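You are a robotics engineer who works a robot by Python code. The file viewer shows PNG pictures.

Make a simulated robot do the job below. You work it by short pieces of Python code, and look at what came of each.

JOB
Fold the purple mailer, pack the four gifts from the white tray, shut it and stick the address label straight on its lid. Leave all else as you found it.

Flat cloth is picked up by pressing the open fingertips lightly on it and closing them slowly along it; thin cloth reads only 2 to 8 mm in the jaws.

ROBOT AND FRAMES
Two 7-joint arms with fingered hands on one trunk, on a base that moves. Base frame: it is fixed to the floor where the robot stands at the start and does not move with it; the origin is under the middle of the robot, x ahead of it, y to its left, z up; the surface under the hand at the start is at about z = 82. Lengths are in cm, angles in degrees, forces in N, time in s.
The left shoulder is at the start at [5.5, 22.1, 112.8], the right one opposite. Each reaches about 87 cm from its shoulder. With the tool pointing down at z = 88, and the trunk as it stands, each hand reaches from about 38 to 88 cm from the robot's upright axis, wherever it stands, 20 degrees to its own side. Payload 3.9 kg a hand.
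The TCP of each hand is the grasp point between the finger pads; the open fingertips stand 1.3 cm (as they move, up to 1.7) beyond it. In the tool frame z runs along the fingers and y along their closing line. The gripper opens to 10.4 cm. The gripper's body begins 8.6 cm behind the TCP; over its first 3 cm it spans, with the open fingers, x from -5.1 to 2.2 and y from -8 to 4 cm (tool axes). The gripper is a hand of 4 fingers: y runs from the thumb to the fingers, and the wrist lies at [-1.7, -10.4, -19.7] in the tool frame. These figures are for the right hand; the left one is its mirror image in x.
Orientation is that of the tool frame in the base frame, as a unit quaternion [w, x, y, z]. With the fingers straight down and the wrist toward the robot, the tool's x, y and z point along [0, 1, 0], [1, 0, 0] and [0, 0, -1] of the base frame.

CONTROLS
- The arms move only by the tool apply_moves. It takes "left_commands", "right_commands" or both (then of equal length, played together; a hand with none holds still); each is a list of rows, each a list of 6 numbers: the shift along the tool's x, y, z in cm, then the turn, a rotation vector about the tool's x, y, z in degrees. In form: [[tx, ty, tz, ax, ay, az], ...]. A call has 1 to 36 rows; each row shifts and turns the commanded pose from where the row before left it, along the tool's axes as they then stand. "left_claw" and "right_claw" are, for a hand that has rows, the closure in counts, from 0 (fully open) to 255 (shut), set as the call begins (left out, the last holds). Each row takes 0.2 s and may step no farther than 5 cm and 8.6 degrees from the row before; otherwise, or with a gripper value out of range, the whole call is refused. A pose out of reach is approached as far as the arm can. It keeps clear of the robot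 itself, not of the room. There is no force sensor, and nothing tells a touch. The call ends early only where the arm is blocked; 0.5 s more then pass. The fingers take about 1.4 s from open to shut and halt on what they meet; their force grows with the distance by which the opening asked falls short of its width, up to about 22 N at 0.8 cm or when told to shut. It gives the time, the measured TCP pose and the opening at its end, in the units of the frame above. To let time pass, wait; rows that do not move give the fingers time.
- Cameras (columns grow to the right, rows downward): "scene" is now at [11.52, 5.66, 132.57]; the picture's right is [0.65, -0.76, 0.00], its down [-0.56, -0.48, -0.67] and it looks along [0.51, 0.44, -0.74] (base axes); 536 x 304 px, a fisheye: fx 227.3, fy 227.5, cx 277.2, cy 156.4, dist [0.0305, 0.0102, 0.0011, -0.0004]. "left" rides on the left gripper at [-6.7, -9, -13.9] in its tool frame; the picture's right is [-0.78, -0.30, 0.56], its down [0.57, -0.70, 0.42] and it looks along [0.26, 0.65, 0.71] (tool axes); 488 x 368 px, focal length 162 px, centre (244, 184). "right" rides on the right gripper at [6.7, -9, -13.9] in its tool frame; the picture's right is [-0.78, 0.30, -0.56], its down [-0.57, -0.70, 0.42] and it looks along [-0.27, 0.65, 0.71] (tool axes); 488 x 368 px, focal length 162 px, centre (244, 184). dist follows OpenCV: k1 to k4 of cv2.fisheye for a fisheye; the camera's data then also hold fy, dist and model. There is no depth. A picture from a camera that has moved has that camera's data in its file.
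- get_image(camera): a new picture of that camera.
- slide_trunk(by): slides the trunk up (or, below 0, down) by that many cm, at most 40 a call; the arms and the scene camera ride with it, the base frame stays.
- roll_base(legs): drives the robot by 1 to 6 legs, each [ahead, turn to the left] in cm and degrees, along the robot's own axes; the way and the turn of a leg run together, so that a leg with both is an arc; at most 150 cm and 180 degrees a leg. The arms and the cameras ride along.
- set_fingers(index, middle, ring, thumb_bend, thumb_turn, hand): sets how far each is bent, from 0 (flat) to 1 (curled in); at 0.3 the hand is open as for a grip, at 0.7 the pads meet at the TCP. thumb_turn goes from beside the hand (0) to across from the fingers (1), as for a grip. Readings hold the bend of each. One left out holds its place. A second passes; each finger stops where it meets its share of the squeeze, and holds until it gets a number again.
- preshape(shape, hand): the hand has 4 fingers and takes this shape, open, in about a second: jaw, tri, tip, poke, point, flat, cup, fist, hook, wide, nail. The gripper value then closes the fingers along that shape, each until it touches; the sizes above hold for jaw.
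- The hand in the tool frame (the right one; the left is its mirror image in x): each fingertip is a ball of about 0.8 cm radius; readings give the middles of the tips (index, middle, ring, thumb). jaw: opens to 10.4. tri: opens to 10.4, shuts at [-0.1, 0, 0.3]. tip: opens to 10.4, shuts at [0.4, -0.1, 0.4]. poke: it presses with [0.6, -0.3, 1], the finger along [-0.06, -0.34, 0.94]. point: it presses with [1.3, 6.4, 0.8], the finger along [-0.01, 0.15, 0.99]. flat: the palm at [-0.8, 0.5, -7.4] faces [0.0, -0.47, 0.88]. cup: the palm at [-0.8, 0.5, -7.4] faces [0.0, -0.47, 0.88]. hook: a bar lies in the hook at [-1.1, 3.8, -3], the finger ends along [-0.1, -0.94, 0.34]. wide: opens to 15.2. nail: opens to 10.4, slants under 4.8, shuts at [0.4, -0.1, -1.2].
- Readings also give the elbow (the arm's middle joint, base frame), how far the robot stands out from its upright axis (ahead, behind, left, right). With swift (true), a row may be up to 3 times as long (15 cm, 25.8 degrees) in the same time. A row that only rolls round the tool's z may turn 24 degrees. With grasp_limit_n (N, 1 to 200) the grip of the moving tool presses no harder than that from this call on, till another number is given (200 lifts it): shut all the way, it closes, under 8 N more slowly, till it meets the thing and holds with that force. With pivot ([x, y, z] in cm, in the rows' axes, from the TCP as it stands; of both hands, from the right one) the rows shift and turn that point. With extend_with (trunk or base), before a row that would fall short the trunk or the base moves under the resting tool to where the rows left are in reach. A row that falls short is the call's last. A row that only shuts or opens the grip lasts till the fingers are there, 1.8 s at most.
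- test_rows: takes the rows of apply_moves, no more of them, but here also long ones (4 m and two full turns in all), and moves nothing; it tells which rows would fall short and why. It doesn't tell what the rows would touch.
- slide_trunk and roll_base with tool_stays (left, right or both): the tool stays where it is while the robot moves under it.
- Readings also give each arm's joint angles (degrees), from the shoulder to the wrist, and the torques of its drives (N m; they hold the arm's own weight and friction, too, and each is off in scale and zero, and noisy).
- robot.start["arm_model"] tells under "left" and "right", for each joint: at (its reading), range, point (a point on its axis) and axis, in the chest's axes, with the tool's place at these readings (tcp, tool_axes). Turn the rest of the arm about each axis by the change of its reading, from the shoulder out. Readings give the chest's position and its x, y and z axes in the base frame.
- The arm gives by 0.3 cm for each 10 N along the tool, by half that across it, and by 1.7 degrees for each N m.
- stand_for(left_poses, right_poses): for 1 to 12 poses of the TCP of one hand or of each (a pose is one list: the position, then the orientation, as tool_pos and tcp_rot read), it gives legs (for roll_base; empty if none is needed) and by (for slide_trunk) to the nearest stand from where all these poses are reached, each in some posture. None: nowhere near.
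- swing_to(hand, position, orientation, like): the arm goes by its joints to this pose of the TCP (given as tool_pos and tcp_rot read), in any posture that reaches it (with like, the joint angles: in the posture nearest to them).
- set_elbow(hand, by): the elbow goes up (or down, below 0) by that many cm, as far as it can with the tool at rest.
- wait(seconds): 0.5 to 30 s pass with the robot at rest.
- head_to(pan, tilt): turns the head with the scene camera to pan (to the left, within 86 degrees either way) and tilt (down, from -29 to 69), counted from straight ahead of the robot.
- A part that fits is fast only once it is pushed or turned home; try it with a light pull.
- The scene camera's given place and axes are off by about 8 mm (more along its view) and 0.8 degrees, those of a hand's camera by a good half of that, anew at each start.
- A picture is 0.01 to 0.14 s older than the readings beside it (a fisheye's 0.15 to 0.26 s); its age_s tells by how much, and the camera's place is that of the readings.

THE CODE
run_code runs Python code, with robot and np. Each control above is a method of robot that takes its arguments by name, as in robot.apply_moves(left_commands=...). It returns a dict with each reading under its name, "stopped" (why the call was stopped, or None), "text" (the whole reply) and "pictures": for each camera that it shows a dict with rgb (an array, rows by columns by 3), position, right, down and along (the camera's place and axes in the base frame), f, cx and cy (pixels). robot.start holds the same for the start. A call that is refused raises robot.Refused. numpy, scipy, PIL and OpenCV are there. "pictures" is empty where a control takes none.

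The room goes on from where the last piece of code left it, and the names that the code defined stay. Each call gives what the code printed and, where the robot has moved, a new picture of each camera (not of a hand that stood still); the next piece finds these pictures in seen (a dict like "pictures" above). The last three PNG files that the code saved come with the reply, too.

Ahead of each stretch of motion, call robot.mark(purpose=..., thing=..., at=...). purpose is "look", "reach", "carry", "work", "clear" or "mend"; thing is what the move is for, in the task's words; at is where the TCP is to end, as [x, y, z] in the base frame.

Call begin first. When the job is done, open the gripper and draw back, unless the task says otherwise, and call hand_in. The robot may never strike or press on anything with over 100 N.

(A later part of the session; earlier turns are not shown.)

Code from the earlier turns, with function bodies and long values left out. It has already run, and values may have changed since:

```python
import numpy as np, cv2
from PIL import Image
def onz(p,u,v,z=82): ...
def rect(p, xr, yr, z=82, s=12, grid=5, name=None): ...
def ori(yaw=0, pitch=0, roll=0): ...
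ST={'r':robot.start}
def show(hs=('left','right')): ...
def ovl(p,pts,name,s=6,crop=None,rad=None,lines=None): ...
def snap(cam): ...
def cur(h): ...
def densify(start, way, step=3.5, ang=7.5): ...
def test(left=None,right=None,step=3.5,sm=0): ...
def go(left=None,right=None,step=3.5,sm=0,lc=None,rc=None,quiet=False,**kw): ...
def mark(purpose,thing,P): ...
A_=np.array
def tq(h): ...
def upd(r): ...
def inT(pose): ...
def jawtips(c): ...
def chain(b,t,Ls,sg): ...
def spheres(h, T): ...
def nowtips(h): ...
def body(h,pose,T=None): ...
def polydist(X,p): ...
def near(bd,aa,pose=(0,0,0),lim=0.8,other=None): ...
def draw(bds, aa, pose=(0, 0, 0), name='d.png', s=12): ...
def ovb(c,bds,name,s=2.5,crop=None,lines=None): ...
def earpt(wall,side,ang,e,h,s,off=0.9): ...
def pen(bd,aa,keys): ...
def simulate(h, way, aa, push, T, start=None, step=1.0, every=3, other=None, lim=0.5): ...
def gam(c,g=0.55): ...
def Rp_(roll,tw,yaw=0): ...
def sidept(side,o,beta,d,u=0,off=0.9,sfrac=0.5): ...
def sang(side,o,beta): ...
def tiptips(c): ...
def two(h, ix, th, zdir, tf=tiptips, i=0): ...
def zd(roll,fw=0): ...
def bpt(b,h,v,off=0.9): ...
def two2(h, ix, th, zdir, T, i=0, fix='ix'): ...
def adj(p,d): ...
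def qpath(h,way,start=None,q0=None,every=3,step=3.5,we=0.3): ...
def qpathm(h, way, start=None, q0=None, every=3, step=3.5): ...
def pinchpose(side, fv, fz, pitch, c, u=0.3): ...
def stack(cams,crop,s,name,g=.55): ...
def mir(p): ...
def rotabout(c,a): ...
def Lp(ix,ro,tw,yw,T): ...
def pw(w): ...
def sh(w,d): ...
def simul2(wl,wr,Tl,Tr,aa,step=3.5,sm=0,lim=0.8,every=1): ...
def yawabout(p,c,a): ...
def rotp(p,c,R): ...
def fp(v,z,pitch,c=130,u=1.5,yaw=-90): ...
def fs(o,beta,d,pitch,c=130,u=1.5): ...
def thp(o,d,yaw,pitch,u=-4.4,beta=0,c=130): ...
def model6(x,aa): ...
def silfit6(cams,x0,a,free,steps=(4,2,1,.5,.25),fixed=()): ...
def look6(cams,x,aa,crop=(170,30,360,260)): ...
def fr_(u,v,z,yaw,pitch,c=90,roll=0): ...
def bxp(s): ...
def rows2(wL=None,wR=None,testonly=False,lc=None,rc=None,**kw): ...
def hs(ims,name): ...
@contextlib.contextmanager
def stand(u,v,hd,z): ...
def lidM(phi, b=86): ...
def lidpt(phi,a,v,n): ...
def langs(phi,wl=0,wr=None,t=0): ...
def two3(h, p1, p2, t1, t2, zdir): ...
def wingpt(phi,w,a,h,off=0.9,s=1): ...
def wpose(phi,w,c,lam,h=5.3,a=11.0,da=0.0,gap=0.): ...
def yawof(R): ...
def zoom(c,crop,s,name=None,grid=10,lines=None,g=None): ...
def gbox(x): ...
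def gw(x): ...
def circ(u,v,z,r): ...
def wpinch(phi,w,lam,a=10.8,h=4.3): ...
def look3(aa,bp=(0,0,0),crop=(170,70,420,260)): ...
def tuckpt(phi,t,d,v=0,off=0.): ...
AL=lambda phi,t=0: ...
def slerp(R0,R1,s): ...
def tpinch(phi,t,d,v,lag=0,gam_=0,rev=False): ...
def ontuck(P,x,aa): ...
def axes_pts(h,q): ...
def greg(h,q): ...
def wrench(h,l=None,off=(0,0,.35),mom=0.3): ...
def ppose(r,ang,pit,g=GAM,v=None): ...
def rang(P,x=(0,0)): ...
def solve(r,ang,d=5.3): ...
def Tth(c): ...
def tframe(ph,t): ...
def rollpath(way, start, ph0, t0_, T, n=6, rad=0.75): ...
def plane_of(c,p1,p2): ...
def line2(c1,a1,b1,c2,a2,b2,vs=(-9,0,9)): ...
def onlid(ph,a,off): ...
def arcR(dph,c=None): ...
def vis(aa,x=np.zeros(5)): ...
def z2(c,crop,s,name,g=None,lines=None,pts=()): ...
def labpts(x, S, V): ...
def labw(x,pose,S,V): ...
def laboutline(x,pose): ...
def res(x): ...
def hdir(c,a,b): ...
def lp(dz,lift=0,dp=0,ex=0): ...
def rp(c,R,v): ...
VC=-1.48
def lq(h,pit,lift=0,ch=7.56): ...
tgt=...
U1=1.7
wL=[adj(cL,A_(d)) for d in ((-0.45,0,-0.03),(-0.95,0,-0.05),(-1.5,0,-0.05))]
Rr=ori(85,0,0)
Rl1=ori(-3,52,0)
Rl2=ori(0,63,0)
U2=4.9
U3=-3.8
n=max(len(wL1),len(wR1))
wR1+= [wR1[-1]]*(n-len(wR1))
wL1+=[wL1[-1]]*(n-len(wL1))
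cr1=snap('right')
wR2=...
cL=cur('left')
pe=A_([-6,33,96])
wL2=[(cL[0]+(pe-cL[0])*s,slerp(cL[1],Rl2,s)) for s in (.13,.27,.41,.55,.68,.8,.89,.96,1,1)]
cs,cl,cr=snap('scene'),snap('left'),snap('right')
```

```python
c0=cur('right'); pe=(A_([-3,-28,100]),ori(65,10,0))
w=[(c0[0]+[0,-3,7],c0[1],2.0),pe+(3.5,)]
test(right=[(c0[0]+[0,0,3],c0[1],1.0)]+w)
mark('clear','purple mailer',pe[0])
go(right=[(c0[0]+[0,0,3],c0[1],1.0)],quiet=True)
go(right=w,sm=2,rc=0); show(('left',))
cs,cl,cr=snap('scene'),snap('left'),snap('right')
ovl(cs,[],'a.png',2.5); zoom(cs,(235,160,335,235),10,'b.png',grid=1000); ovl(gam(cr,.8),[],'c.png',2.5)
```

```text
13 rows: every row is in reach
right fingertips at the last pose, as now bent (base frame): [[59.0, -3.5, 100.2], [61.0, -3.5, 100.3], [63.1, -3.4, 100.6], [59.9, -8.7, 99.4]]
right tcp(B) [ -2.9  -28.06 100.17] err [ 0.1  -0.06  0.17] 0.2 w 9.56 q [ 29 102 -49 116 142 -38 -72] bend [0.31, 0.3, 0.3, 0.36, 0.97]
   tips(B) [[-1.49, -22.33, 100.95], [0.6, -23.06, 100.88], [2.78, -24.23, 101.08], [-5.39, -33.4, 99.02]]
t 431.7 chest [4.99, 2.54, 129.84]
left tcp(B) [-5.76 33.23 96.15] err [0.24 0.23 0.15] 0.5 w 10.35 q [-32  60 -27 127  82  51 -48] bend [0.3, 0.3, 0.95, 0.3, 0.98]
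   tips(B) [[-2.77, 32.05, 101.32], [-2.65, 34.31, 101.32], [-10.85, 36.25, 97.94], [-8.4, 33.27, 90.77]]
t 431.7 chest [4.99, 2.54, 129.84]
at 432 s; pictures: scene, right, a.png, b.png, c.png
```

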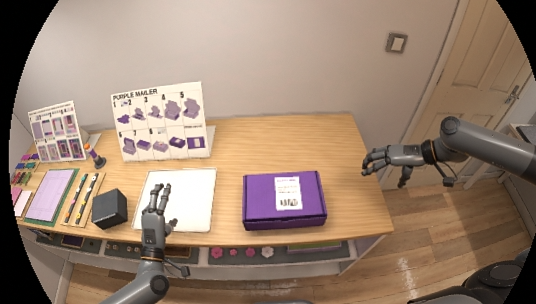

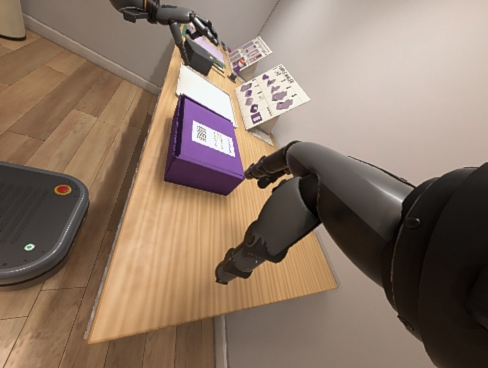

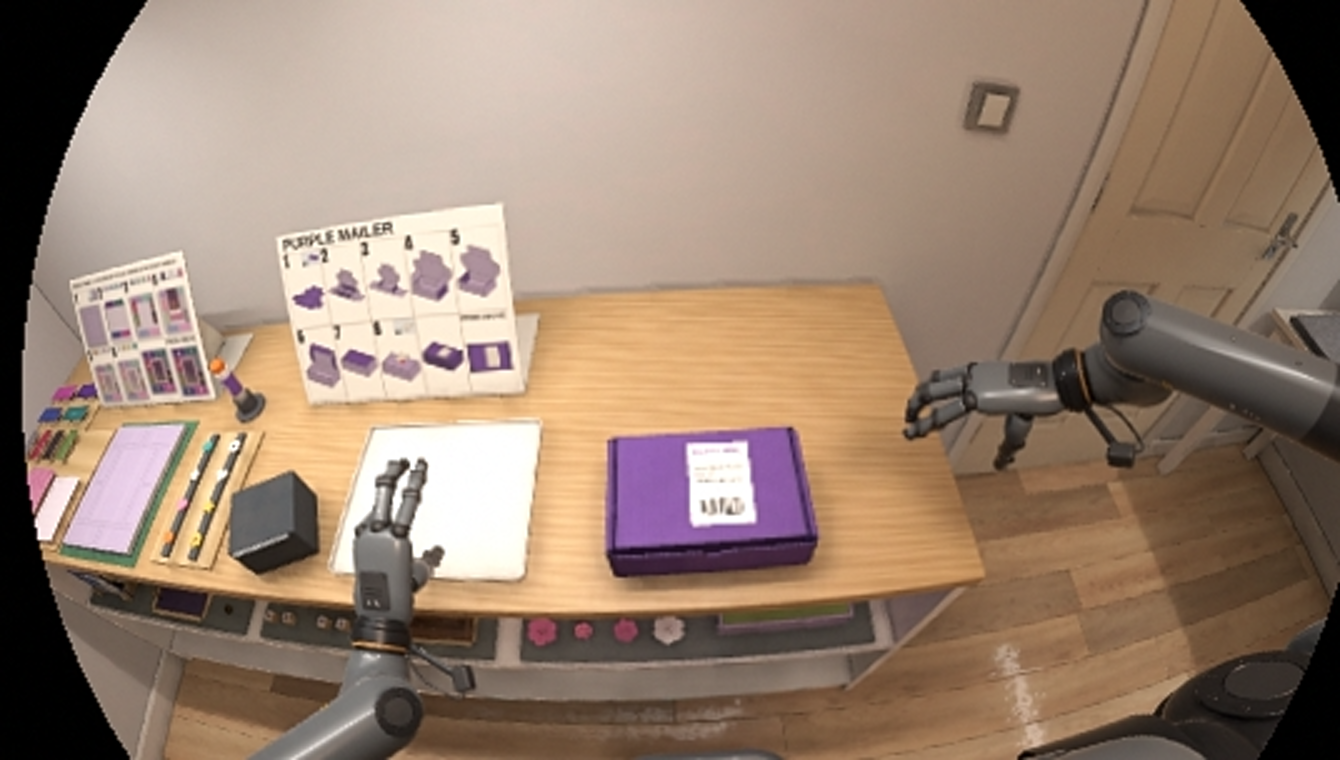

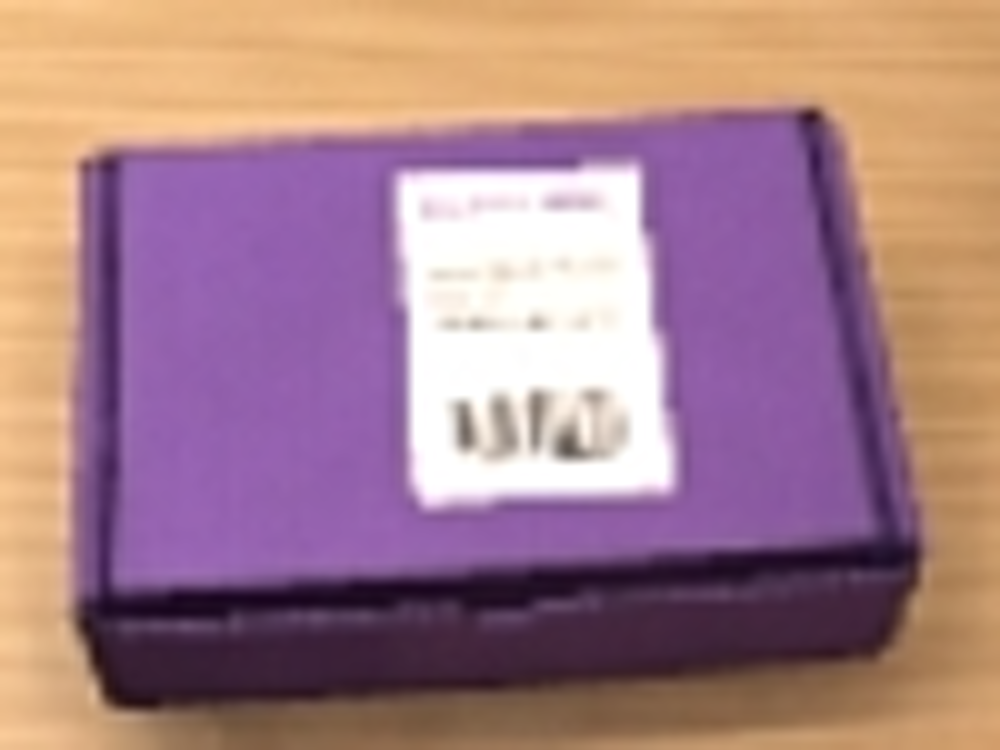

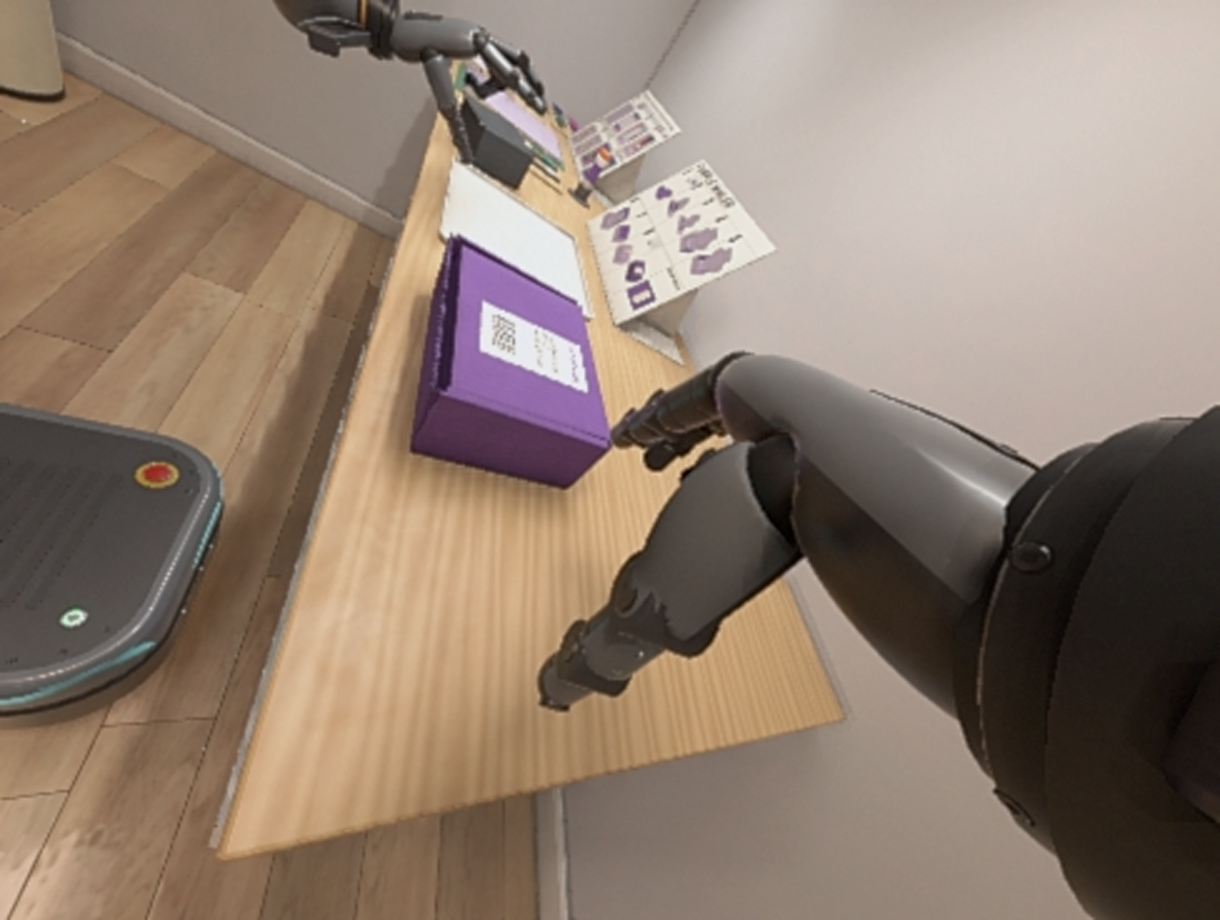

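```python
cs0,cr0=cs,cr
upd(robot.wait(seconds=5)); cs,cr=snap('scene'),snap('right')
a=rect(cs,(-12,12),(-16,16),z=90.1,s=22,grid=0); b=rect(cr,(-12,12),(-16,16),z=90.1,s=22,grid=0); Image.fromarray(np.hstack([a,b])).save('a.png')
Image.fromarray(np.hstack([ovl(gam(c,.7),[],None,6,(155,85,255,205)) for c in (cr0,cr)])).save('b.png')
for im in (a,b):
    g=im.astype(float); wm=((g.min(2)>170)).astype(np.uint8); wm[:40]=0; wm[-60:]=0; wm[:,:120]=0; wm[:,-120:]=0
    cn=max(cv2.findContours(wm,cv2.RETR_EXTERNAL,cv2.CHAIN_APPROX_NONE)[0],key=cv2.contourArea); (x,y),(w_,h_),an=cv2.minAreaRect(cn); print('label centre u,v',round(12-y/22,2),round(16-x/22,2),'size',round(w_/22,1),round(h_/22,1),'angle',round((an+45)%90-45,2))
    pm=((g[...,2]>g[...,1]+15)).astype(np.uint8); xs=np.arange(130,580,10); ys=[np.argmax(pm[:,x]) for x in xs]; print('  back edge angle',round(np.degrees(np.arctan(np.polyfit(xs,ys,1)[0])),2))
print('dispenser',onz(cs,127,220,82).round(1)); zoom(cs,(80,178,140,240),10,'c.png')
```

```text
label centre u,v 0.54 -1.37 size 7.9 12.0 angle 0.47
  back edge angle -0.2
label centre u,v 0.59 -1.84 size 11.9 7.9 angle -1.49
  back edge angle 0.02
dispenser [-4.7 57.7 82. ]
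at 439 s; pictures: scene, a.png, b.png, c.png
```

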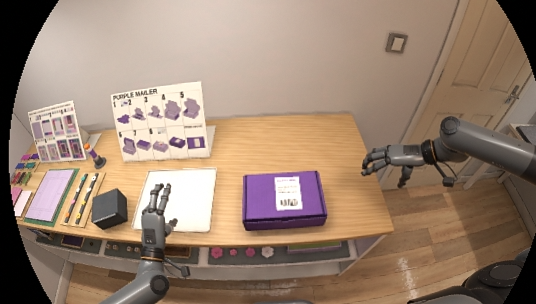

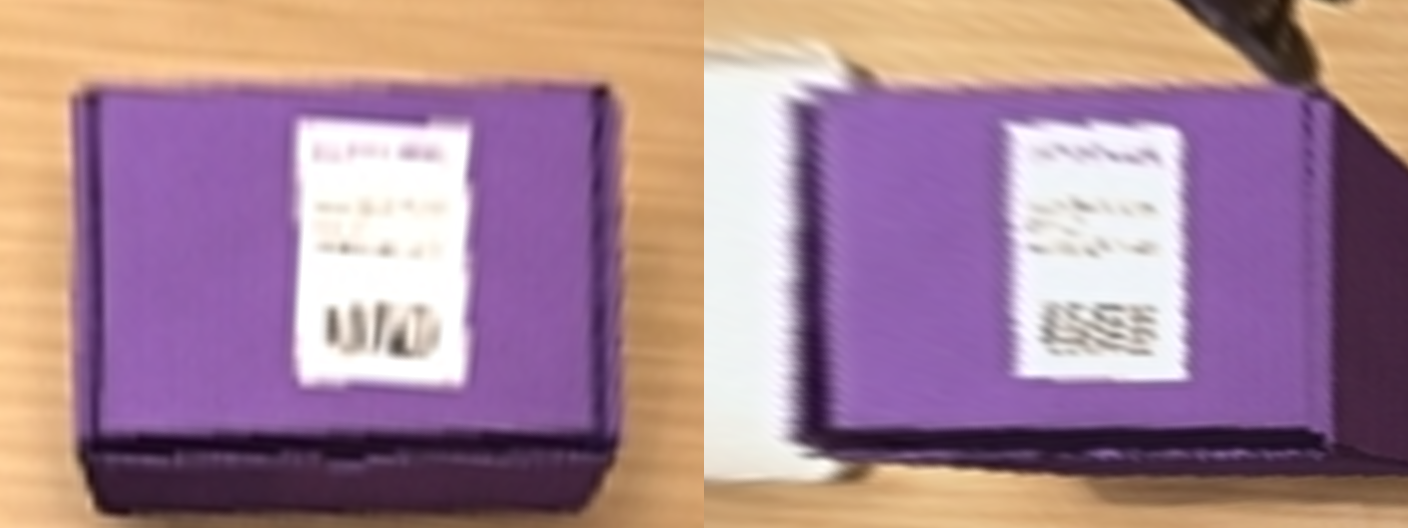

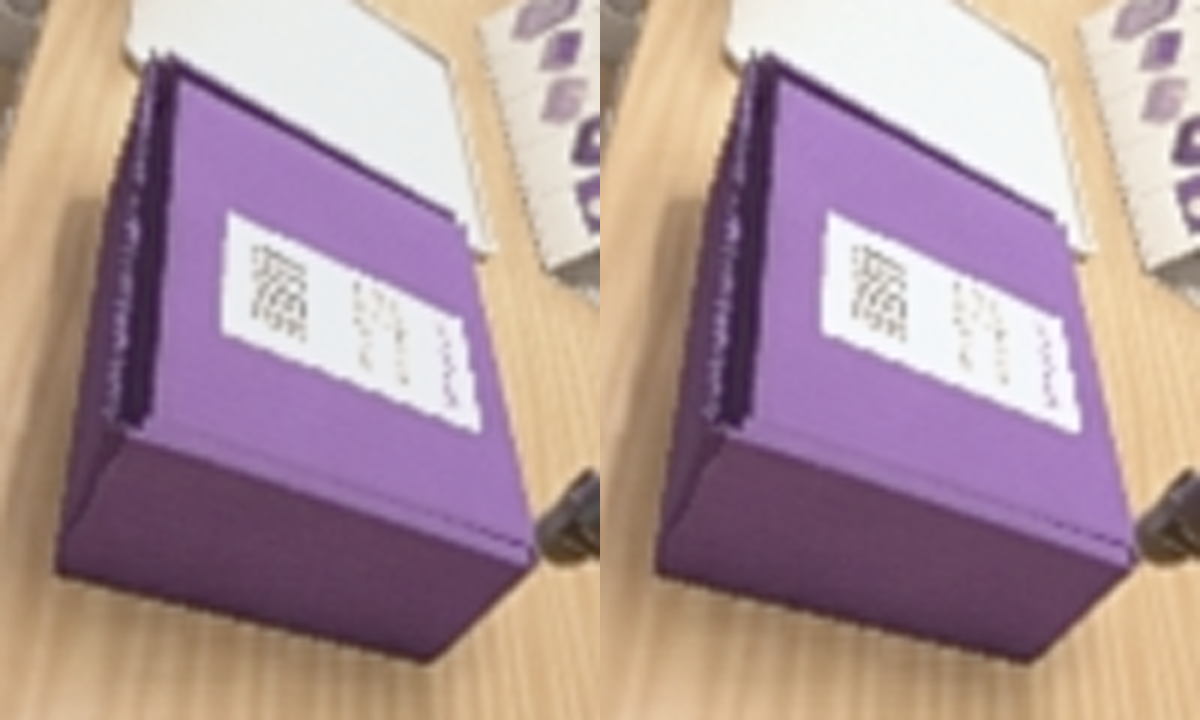

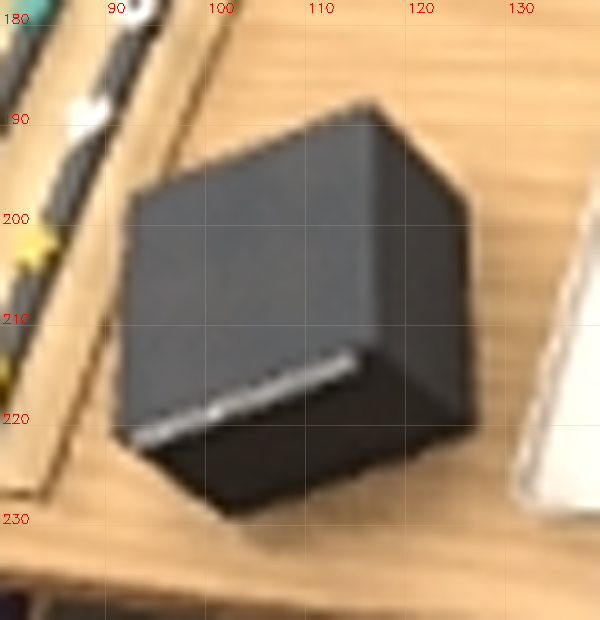

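Request:
hand_in()

```text
Handed in.
```

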